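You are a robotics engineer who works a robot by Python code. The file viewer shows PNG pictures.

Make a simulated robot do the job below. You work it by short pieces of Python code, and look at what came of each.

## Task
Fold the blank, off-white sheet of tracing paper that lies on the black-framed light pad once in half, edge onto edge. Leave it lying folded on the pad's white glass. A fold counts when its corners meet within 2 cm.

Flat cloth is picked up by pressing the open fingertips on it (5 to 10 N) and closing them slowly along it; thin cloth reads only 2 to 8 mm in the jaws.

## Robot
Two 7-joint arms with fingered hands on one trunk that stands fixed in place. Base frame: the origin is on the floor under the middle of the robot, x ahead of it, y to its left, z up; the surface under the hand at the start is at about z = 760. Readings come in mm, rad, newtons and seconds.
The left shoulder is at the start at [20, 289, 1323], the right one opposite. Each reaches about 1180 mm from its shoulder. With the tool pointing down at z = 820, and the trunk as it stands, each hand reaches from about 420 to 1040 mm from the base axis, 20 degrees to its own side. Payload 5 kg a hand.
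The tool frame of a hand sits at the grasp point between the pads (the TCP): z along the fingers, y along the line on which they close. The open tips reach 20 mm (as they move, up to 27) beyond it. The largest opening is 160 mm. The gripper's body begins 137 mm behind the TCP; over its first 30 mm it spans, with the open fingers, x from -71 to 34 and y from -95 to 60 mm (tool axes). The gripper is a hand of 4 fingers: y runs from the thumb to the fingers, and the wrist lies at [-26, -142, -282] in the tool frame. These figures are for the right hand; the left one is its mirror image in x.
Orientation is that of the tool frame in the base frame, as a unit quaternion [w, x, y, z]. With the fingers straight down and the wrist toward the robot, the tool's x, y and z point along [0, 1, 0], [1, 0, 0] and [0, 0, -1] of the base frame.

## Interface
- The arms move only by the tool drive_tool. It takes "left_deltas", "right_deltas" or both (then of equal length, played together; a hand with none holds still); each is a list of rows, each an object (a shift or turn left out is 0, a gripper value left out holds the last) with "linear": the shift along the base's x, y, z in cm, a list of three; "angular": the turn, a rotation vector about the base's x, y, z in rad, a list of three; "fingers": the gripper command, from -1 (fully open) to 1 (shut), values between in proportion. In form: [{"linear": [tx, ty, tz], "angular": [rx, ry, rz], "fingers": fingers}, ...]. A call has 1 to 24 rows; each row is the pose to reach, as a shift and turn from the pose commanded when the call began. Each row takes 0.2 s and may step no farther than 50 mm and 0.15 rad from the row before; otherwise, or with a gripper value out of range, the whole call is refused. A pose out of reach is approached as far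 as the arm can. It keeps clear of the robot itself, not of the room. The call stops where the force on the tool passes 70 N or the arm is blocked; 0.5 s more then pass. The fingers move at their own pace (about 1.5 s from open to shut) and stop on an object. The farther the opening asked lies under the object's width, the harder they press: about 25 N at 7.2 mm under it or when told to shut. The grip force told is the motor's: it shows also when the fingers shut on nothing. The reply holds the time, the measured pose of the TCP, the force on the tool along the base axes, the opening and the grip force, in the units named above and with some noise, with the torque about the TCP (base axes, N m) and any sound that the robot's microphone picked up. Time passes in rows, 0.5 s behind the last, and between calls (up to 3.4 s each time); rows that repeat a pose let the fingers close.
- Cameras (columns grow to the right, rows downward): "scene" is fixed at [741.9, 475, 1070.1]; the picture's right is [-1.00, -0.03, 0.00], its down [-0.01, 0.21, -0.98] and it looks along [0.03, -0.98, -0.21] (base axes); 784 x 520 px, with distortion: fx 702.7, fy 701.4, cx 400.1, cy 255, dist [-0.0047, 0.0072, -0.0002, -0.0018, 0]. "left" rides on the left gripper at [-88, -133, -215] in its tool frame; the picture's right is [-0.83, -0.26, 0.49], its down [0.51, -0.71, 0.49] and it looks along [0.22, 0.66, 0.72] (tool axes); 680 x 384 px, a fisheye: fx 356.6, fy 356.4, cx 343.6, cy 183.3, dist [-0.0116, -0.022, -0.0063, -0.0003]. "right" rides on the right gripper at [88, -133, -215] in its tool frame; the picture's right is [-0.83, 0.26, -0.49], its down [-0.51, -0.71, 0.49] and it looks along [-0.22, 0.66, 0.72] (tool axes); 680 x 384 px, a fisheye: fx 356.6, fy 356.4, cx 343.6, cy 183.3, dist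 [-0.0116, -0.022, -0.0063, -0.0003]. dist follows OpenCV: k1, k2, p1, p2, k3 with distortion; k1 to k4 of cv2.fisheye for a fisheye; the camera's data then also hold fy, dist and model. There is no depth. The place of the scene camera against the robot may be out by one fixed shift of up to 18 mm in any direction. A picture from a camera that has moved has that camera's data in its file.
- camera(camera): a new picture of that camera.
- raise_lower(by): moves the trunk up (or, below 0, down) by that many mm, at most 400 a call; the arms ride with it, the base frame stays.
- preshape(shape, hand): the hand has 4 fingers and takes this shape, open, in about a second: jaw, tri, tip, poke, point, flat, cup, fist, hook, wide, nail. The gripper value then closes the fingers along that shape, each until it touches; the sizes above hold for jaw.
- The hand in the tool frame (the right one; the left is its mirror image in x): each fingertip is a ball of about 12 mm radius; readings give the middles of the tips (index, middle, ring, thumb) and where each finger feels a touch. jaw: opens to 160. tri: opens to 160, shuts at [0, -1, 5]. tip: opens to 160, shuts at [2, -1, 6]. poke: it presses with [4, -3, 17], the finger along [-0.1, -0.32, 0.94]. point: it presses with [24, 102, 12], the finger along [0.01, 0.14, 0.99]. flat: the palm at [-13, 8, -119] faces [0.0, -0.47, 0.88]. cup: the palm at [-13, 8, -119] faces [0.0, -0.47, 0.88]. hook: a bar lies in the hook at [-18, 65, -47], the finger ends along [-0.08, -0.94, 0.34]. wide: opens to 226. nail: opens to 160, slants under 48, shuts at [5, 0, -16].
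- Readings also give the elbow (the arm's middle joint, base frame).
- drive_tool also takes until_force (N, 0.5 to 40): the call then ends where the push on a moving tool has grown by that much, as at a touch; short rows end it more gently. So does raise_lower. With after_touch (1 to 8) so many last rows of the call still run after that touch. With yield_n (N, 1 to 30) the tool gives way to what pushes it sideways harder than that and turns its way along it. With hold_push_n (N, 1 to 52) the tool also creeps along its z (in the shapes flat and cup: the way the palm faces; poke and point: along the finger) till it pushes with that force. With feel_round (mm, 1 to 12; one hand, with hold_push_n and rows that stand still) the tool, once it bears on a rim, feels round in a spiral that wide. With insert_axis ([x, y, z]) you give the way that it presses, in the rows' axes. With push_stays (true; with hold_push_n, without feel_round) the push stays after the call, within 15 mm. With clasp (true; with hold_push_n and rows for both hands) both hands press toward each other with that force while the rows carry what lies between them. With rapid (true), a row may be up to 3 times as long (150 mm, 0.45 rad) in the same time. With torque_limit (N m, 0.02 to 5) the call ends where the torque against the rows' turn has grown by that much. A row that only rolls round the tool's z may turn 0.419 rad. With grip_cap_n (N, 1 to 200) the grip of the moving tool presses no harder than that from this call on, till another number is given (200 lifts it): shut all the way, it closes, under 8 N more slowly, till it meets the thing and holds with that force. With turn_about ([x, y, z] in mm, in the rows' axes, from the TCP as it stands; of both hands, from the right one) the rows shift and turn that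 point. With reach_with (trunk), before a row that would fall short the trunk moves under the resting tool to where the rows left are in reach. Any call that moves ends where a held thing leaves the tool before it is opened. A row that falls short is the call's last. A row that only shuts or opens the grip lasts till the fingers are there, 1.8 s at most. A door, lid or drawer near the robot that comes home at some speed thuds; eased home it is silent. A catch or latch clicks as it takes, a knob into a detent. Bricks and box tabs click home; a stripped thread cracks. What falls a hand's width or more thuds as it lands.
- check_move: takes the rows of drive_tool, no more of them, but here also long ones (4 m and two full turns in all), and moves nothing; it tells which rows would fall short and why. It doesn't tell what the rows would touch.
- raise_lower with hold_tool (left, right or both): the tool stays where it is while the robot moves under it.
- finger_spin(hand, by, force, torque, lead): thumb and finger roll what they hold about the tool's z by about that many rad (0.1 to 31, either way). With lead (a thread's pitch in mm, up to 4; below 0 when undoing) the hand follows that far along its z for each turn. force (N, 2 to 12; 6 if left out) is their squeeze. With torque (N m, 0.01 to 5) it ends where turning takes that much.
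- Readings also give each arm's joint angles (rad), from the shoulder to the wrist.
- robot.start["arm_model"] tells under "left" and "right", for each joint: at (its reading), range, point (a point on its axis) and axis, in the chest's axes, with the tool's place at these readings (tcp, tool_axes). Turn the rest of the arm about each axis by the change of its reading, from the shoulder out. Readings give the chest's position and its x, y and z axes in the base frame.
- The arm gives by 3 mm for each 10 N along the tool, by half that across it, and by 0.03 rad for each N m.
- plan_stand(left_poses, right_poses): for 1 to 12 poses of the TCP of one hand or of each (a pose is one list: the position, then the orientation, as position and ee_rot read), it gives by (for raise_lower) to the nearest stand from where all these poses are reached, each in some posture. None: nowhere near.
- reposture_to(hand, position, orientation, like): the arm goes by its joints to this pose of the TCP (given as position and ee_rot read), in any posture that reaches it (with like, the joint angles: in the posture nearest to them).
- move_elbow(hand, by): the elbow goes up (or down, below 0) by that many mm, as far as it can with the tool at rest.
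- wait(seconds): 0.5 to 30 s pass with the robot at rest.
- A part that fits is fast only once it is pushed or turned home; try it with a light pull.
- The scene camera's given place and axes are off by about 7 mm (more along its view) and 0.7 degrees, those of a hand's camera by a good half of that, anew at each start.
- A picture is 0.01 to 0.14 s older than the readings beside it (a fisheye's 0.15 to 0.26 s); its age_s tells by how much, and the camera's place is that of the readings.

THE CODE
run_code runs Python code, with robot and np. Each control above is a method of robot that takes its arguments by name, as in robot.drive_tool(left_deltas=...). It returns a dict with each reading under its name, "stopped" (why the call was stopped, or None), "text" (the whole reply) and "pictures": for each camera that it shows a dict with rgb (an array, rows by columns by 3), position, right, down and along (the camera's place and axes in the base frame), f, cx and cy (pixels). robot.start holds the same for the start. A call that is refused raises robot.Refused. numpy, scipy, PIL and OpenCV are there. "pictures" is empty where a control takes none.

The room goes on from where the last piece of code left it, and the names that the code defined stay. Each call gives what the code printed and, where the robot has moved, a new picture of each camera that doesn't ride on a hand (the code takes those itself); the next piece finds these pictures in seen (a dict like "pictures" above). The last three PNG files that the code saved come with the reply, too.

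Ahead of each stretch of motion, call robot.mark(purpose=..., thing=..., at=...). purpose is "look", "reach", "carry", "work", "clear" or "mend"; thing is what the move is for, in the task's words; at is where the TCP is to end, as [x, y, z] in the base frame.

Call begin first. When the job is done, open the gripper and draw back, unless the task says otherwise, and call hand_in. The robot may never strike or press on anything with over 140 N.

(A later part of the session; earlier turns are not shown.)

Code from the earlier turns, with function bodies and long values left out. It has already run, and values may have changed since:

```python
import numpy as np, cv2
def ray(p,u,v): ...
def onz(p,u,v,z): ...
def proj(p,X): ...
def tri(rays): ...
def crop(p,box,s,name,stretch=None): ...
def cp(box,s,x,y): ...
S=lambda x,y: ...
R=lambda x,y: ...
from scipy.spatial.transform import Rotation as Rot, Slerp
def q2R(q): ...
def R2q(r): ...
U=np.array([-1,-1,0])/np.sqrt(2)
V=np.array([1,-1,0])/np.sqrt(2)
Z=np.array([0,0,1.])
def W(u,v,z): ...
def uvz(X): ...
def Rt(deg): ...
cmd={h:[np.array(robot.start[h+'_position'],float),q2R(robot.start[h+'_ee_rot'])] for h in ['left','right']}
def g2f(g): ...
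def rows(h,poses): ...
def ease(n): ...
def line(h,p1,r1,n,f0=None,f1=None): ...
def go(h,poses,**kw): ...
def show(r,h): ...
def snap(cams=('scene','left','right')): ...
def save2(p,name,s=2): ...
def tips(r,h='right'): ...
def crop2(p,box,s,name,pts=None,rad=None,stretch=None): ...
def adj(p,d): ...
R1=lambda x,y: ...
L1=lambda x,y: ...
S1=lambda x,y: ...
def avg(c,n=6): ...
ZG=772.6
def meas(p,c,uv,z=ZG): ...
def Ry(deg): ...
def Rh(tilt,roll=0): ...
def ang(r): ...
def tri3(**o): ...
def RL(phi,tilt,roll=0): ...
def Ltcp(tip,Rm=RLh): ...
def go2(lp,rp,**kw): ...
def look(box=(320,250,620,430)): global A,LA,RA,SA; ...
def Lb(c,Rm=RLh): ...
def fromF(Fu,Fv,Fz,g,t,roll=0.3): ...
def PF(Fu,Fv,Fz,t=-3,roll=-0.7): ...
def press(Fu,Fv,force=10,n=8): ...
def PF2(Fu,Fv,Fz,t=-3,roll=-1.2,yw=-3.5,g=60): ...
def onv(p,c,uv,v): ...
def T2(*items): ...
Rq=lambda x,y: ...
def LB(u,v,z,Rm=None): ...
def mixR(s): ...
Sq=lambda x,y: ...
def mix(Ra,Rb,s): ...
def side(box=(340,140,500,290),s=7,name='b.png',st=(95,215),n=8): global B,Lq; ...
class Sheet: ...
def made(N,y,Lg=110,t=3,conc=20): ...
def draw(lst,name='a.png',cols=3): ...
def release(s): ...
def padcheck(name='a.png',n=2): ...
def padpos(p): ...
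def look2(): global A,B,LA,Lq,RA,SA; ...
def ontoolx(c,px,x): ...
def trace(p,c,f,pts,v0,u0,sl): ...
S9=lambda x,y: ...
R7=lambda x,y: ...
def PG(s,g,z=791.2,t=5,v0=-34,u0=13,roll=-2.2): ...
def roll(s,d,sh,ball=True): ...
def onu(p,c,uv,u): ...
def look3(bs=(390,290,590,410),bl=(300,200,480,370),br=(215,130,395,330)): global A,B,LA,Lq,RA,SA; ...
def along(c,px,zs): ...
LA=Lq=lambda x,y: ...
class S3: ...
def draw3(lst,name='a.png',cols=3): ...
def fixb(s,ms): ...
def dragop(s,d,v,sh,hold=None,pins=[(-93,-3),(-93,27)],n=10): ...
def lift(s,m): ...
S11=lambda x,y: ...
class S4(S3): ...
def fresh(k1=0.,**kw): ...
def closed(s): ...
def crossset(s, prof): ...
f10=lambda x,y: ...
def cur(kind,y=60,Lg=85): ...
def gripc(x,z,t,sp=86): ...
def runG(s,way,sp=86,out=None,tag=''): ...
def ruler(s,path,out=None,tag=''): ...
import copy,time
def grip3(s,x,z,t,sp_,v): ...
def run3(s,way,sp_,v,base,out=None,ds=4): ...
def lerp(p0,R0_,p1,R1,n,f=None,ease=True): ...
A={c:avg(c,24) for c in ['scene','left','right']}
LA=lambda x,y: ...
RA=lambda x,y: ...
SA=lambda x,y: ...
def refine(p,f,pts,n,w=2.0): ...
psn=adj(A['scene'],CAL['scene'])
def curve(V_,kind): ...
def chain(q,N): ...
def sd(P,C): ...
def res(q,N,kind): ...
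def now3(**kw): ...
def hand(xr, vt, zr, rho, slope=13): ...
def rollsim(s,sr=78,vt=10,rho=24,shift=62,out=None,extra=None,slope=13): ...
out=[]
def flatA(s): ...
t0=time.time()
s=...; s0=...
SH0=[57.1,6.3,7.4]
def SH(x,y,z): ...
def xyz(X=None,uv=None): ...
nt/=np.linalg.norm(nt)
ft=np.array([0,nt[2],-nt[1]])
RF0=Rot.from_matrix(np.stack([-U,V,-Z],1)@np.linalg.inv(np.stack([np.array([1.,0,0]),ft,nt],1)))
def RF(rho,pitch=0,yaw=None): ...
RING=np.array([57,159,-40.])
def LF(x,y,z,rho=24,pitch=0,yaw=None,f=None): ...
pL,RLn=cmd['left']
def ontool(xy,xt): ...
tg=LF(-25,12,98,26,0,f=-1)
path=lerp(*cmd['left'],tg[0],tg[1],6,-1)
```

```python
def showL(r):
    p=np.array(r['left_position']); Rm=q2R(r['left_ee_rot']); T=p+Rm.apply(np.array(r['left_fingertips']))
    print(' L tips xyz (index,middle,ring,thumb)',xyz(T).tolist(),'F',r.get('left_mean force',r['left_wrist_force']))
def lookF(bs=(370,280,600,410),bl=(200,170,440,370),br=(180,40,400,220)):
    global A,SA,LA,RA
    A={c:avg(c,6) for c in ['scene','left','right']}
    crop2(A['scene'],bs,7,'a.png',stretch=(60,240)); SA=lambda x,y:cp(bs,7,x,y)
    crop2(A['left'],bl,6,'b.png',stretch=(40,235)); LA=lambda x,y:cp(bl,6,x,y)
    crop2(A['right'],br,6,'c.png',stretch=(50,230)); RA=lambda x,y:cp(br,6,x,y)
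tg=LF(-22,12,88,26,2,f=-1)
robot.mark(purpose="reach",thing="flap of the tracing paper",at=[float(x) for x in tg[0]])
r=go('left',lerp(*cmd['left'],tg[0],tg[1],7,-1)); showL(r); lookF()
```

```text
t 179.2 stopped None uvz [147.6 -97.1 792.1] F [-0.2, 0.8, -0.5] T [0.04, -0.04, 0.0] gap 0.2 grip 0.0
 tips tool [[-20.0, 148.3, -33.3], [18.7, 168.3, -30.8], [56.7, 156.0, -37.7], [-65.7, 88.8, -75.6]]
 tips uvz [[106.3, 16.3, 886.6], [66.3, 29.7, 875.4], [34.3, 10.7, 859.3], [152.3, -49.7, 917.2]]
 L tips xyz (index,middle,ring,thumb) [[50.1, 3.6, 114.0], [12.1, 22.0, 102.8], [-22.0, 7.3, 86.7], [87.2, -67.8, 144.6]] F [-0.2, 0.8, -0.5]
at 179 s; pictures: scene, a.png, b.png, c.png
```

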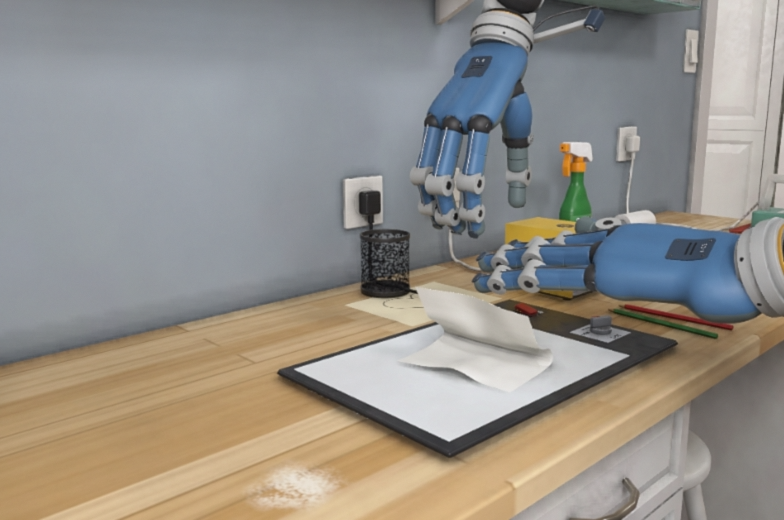

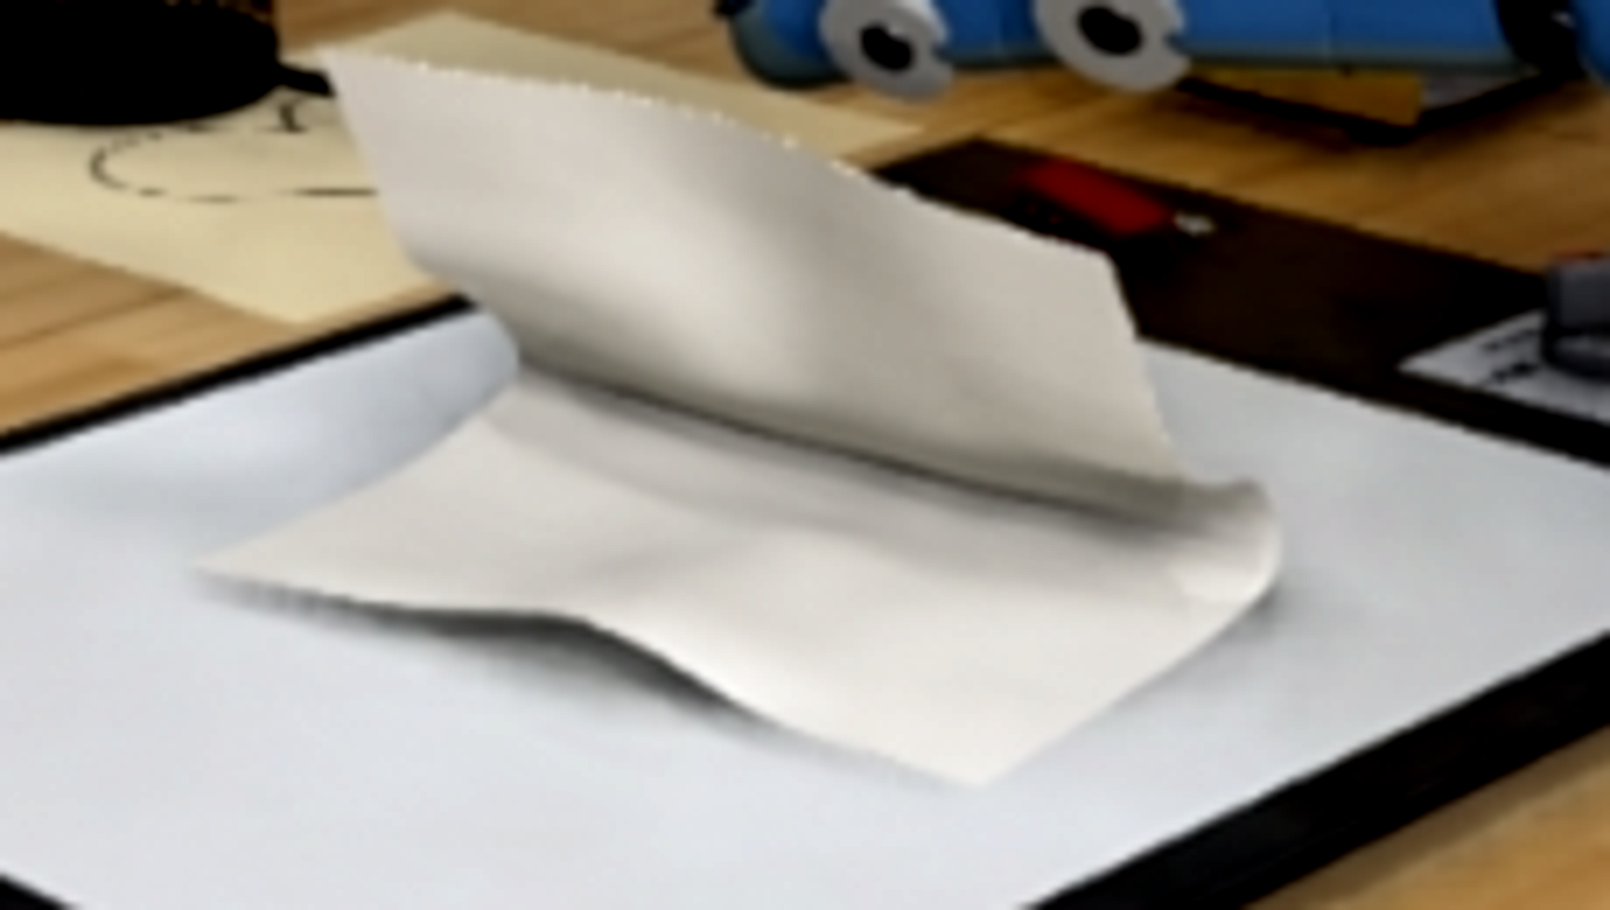

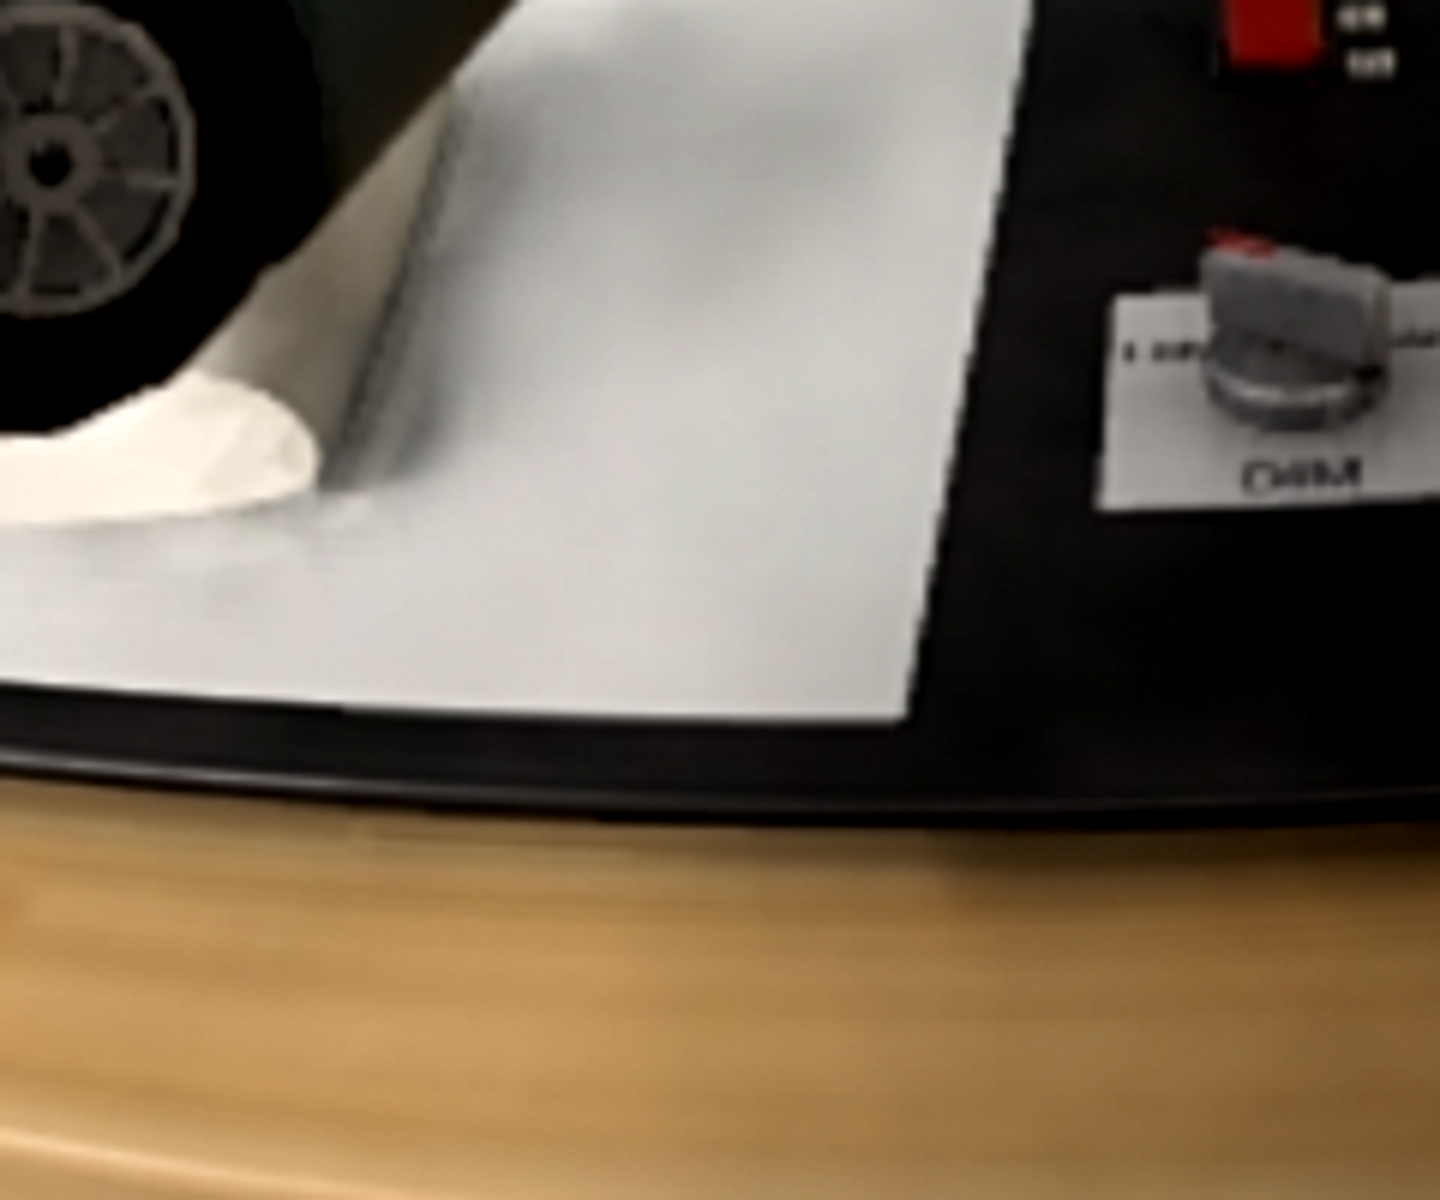

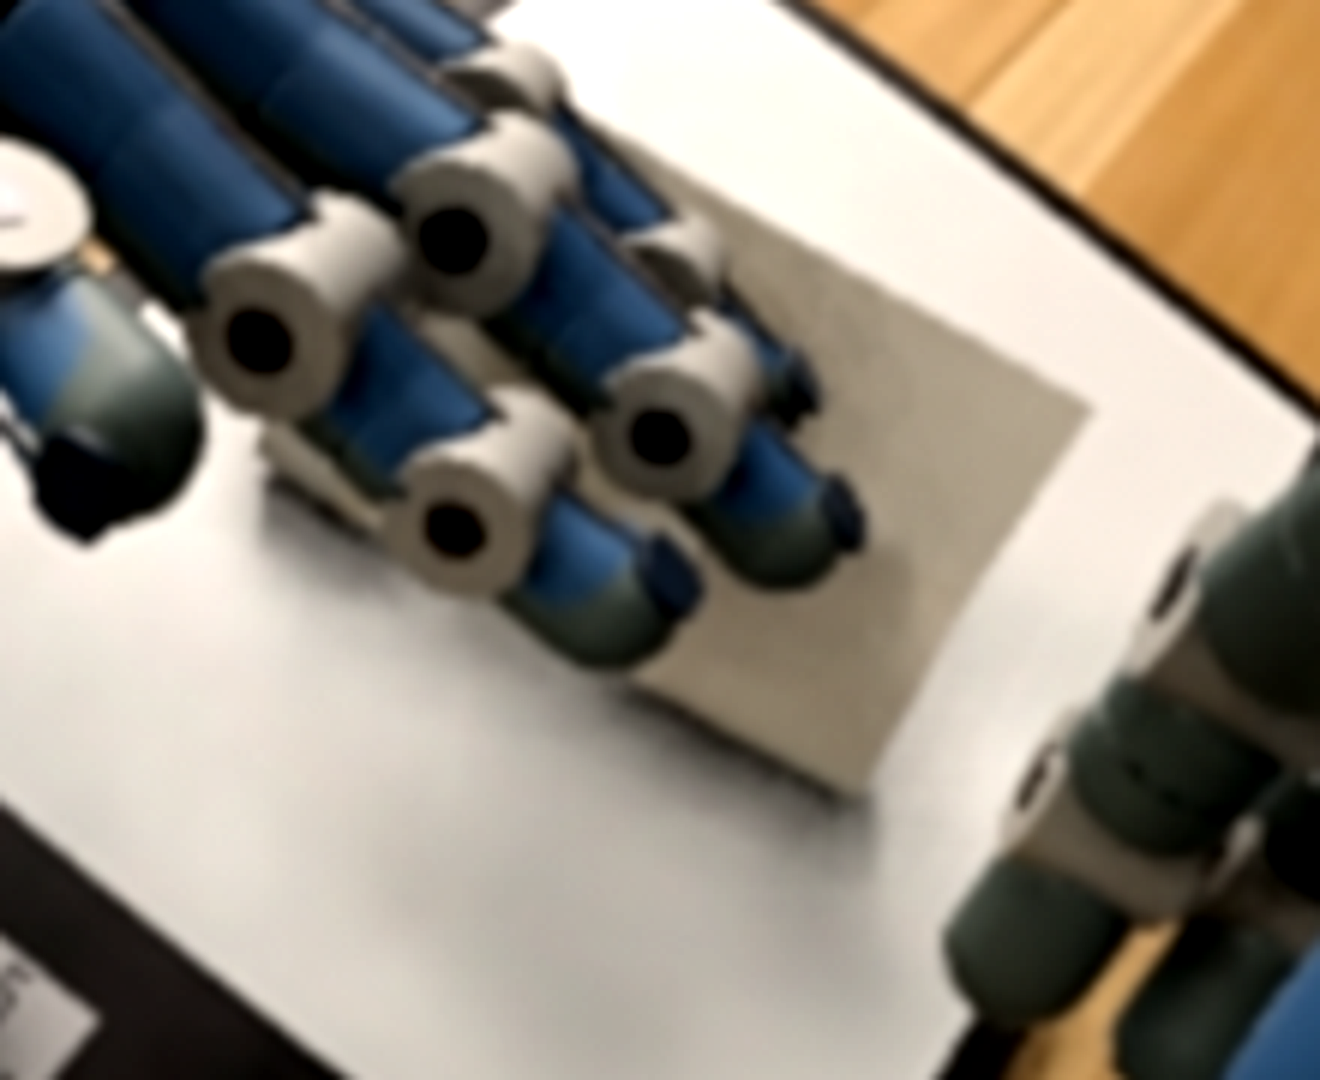

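```python
RING=np.array([56.7,156.0,-37.7])
way=[(-30,10,76),(-39,10,64),(-48,10,52),(-56,10,41),(-63,10,31),(-68,10,23),(-70,10,18),(-71,10,16),(-71,10,16),(-71,10,16)]
ps_=[LF(*w,25,2) for w in way]
robot.mark(purpose="work",thing="flap of the tracing paper",at=[float(x) for x in ps_[-1][0]])
r=go('left',ps_); showL(r); lookF()
```

```text
t 181.6 stopped None uvz [  95.  -103.1  719. ] F [0.2, -0.2, 0.3] T [0.01, 0.07, -0.01] gap 0.2 grip 0.1
 tips tool [[-20.0, 148.3, -33.3], [18.7, 168.3, -30.8], [56.7, 156.0, -37.7], [-65.9, 90.6, -75.4]]
 tips uvz [[55.5, 11.0, 813.4], [15.3, 24.4, 802.8], [-17.0, 5.4, 787.2], [101.5, -53.3, 844.4]]
  | left_mean force: [0.3, 0.28, 0.38]
  | right_mean force: [0.04, 0.17, 0.17]
 L tips xyz (index,middle,ring,thumb) [[-1.0, 4.9, 40.8], [-39.1, 23.3, 30.2], [-73.6, 8.7, 14.6], [36.4, -64.8, 71.8]] F [0.3, 0.28, 0.38]
at 182 s; pictures: scene, a.png, b.png, c.png
```

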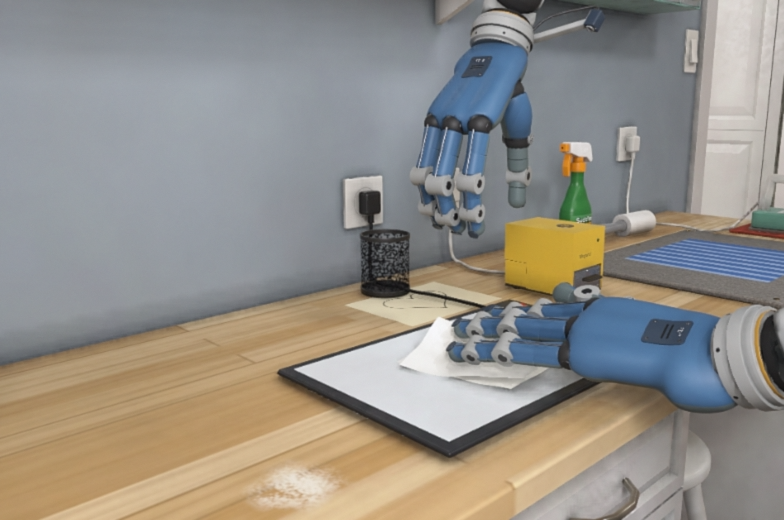

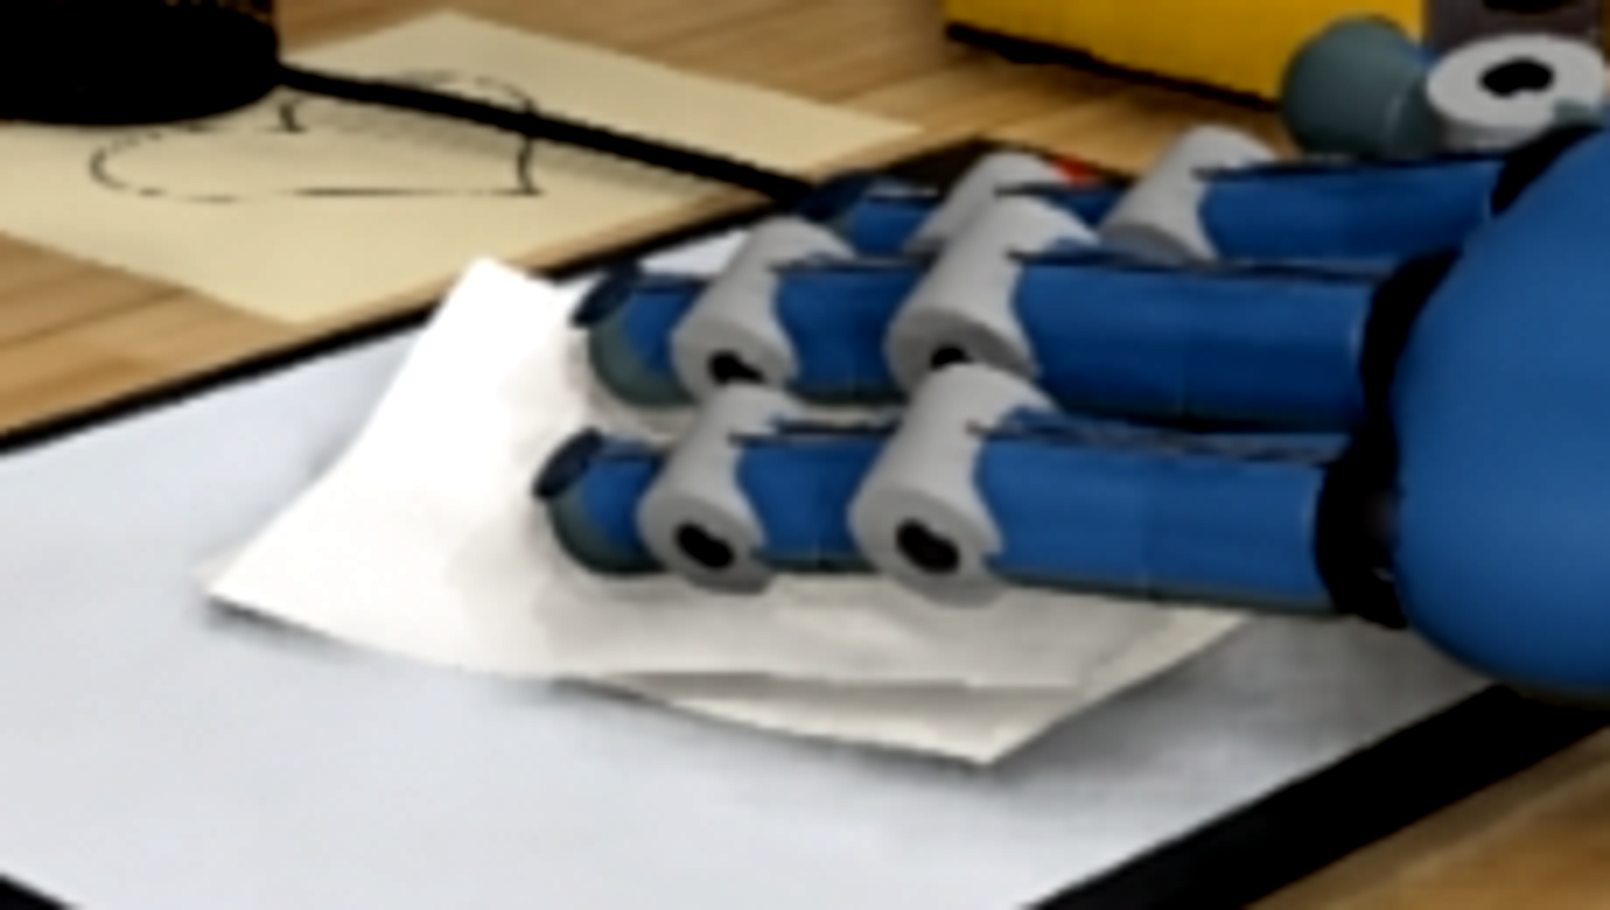

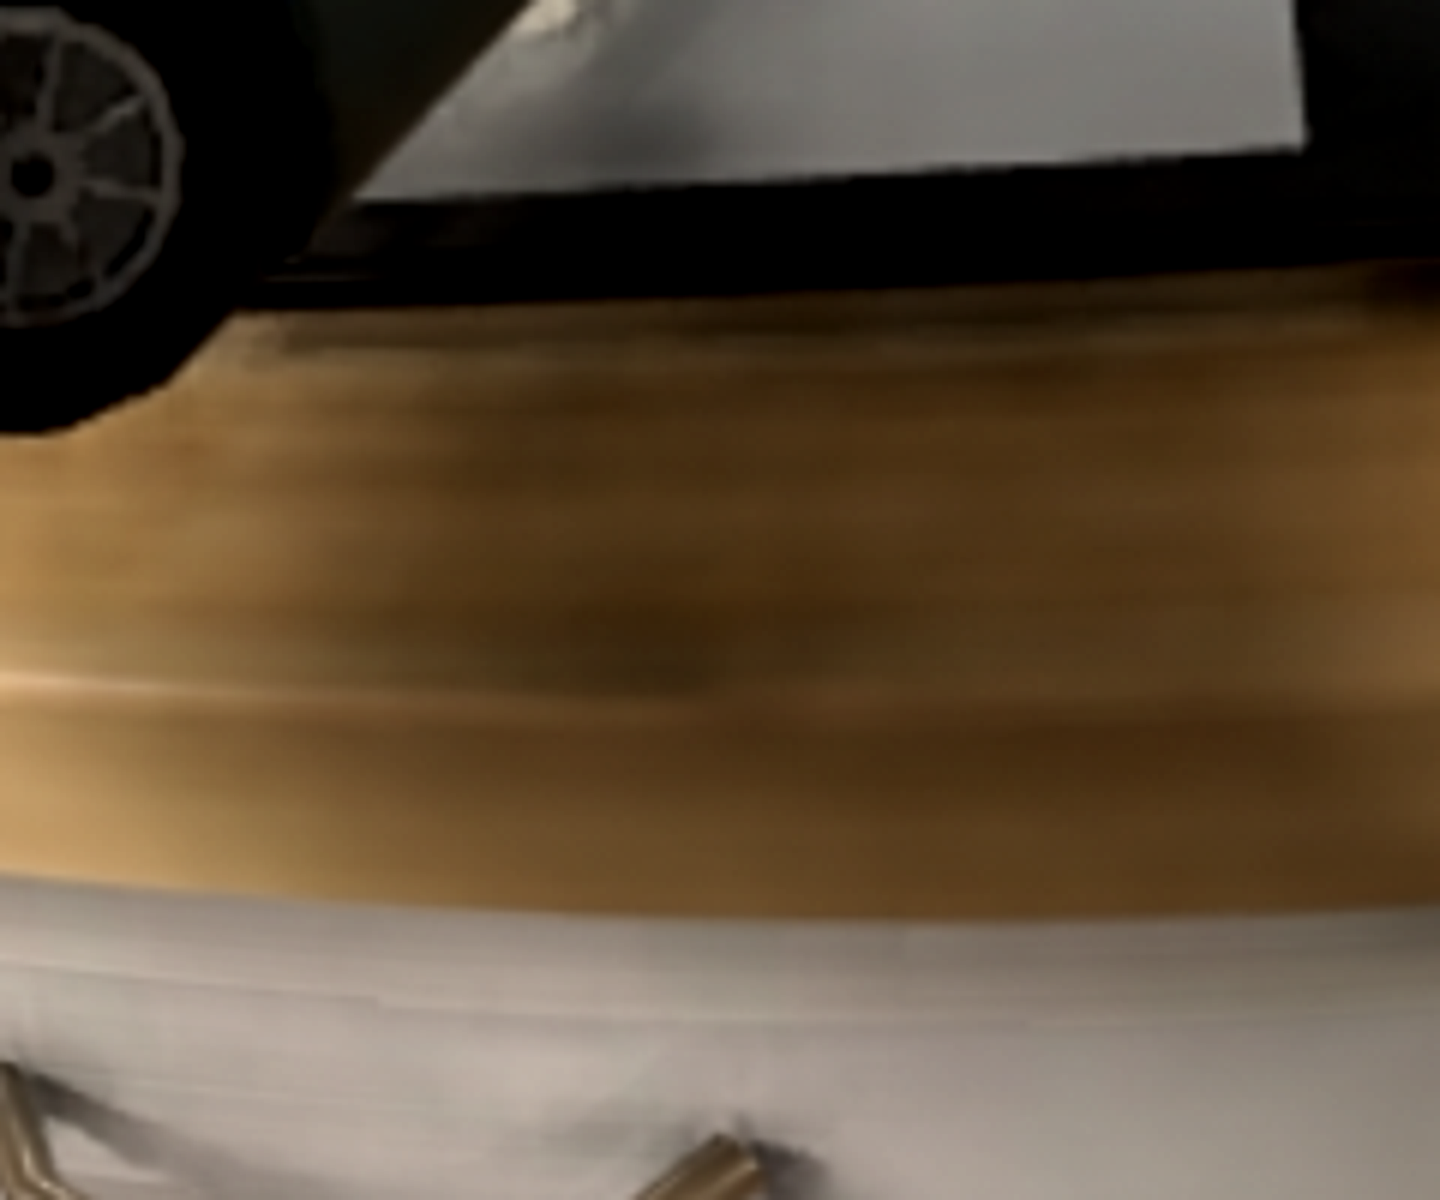

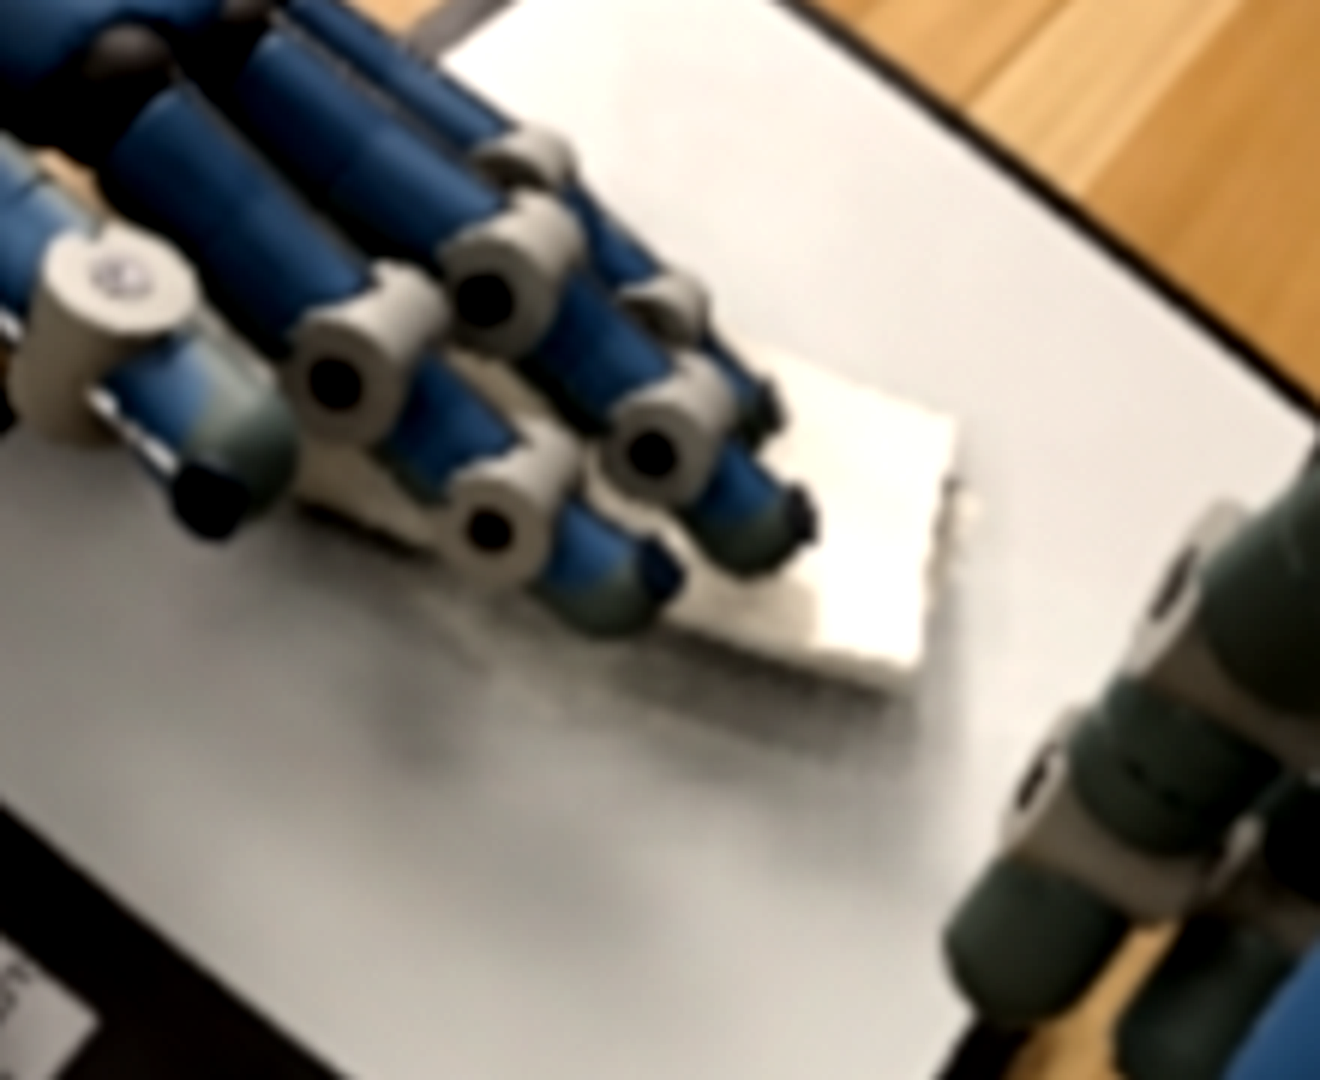

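```python
def sx(xy,z=0): return xyz(meas(A['scene'],'scene',SA(*xy),ZG+z))
print('far apex',xyz(uv=tri3(scene=(485,260),right=(905,675))[0]),'top far',xyz(uv=tri3(scene=(208,597),right=(957,420))[0]),'bot near',sx((988,765),2),'top near',sx((1085,685),6),'bot far',sx((193,575),1))
way=[(-71,10,14),(-71,10,12.5),(-70,10,11.8),(-67,10,11.8),(-63,10,11.8),(-59,10,11.8),(-56,10,11.8),(-56,10,11.8),(-56,10,11.8)]
r=go('left',[LF(*w,25,2) for w in way]); showL(r)
BF=dict(bs=(370,290,600,410),bl=(240,110,440,240),br=(210,60,400,200))
lookF(**BF)
```

```text
far apex [-23.   68.6  33.9] top far [-116.9   57.     3.7] bot near [-96.1 -73.8   2. ] top near [-68.9 -74.8   6. ] bot far [-105.6   68.8    1. ]
t 183.4 stopped None uvz [ 110.5 -102.2  716.7] F [0.0, 0.3, 0.2] T [-0.02, -0.04, 0.01] gap 0.2 grip 0.1
 tips tool [[-20.0, 148.3, -33.3], [18.7, 168.3, -30.8], [56.7, 156.0, -37.7], [-65.9, 90.6, -75.4]]
 tips uvz [[70.9, 11.8, 811.3], [30.7, 25.1, 800.7], [-1.5, 6.2, 785.1], [116.9, -52.6, 842.1]]
  | left_mean force: [-0.13, 0.17, 0.16]
  | right_mean force: [0.43, 0.0, -0.27]
 L tips xyz (index,middle,ring,thumb) [[14.4, 3.7, 38.7], [-23.8, 22.0, 28.1], [-58.1, 7.4, 12.5], [51.7, -66.1, 69.5]] F [-0.13, 0.17, 0.16]
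at 183 s; pictures: scene, a.png, b.png, c.png
```

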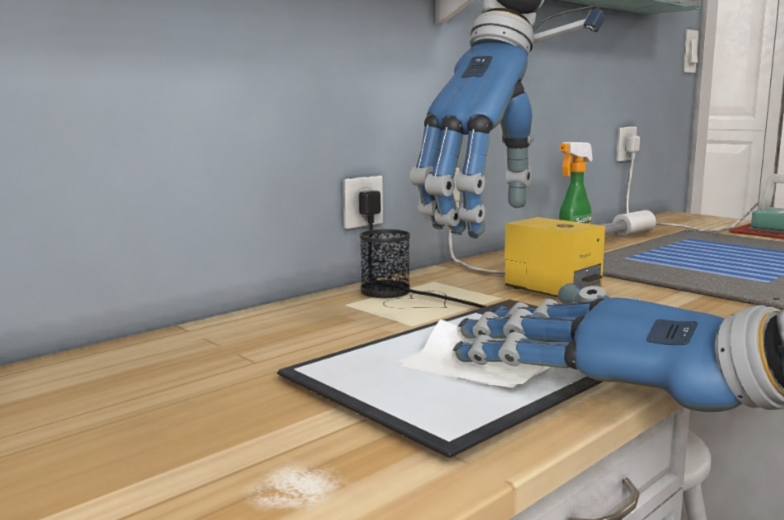

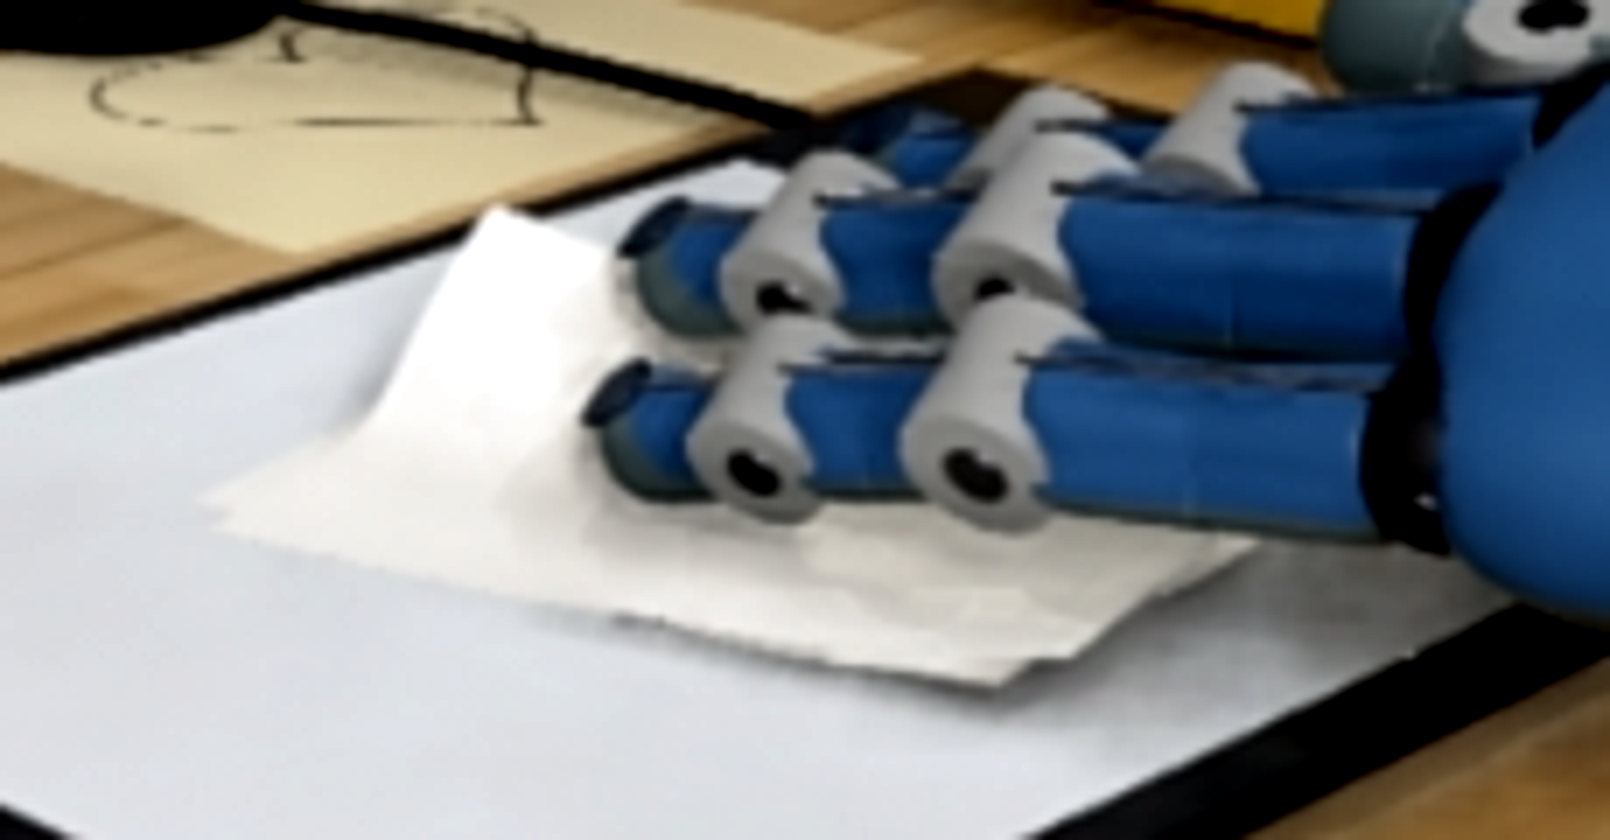

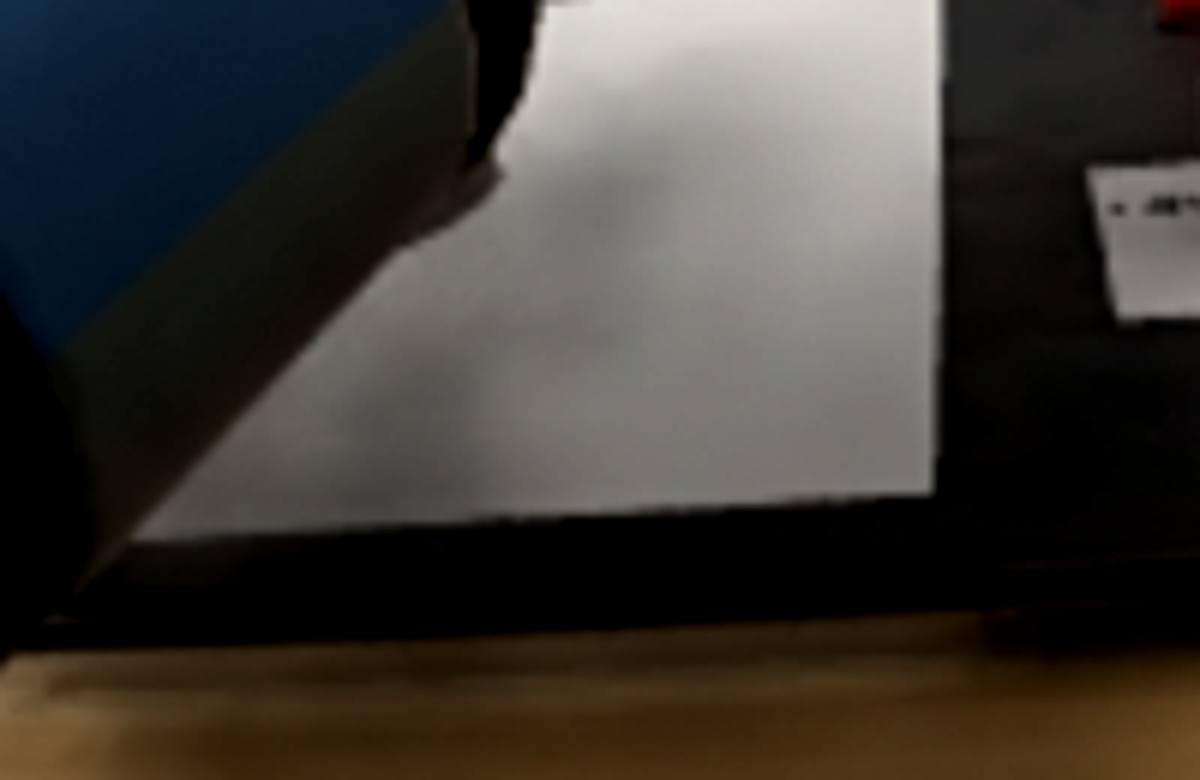

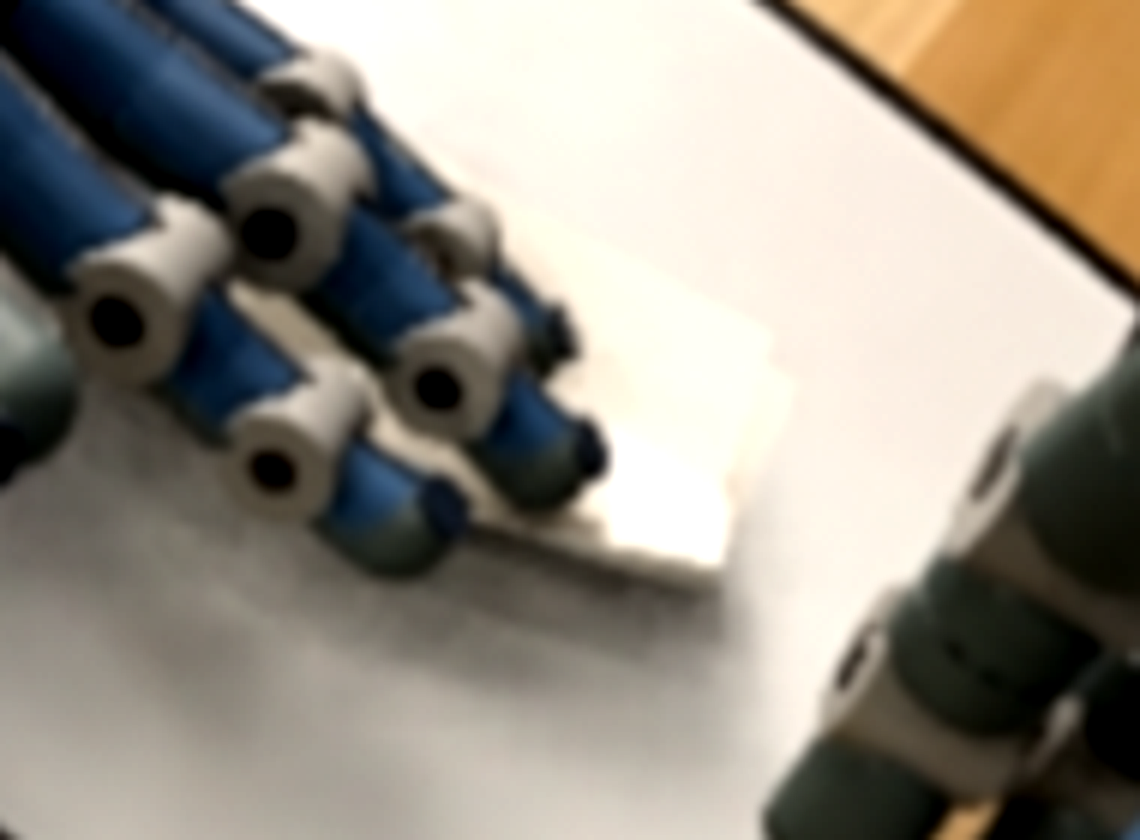

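```python
way=[(-62,10,12.5),(-69,10,12.5),(-75,10,12.5),(-76,10,11),(-76,10,9.5),(-76,10,9.5),(-76,10,9.5)]
r=go('left',[LF(*w,25,2) for w in way]); showL(r)
lookF(**BF)
```

```text
t 185.1 stopped None uvz [  91.8 -104.4  714.9] F [0.2, -0.2, 0.4] T [0.03, -0.12, 0.01] gap 0.2 grip 0.1
 tips tool [[-20.0, 148.3, -33.3], [18.7, 168.3, -30.8], [56.8, 155.7, -38.9], [-65.9, 90.6, -75.4]]
 tips uvz [[52.3, 9.2, 809.9], [12.1, 22.6, 799.5], [-20.6, 2.8, 784.8], [98.5, -55.1, 840.5]]
  | left_mean force: [-0.03, -0.14, 0.81]
  | right_mean force: [-0.39, -0.05, -0.2]
 L tips xyz (index,middle,ring,thumb) [[-4.4, 3.5, 37.3], [-42.5, 22.0, 26.9], [-77.5, 6.5, 12.2], [33.1, -66.2, 67.9]] F [-0.03, -0.14, 0.81]
at 185 s; pictures: scene, a.png, b.png, c.png
```

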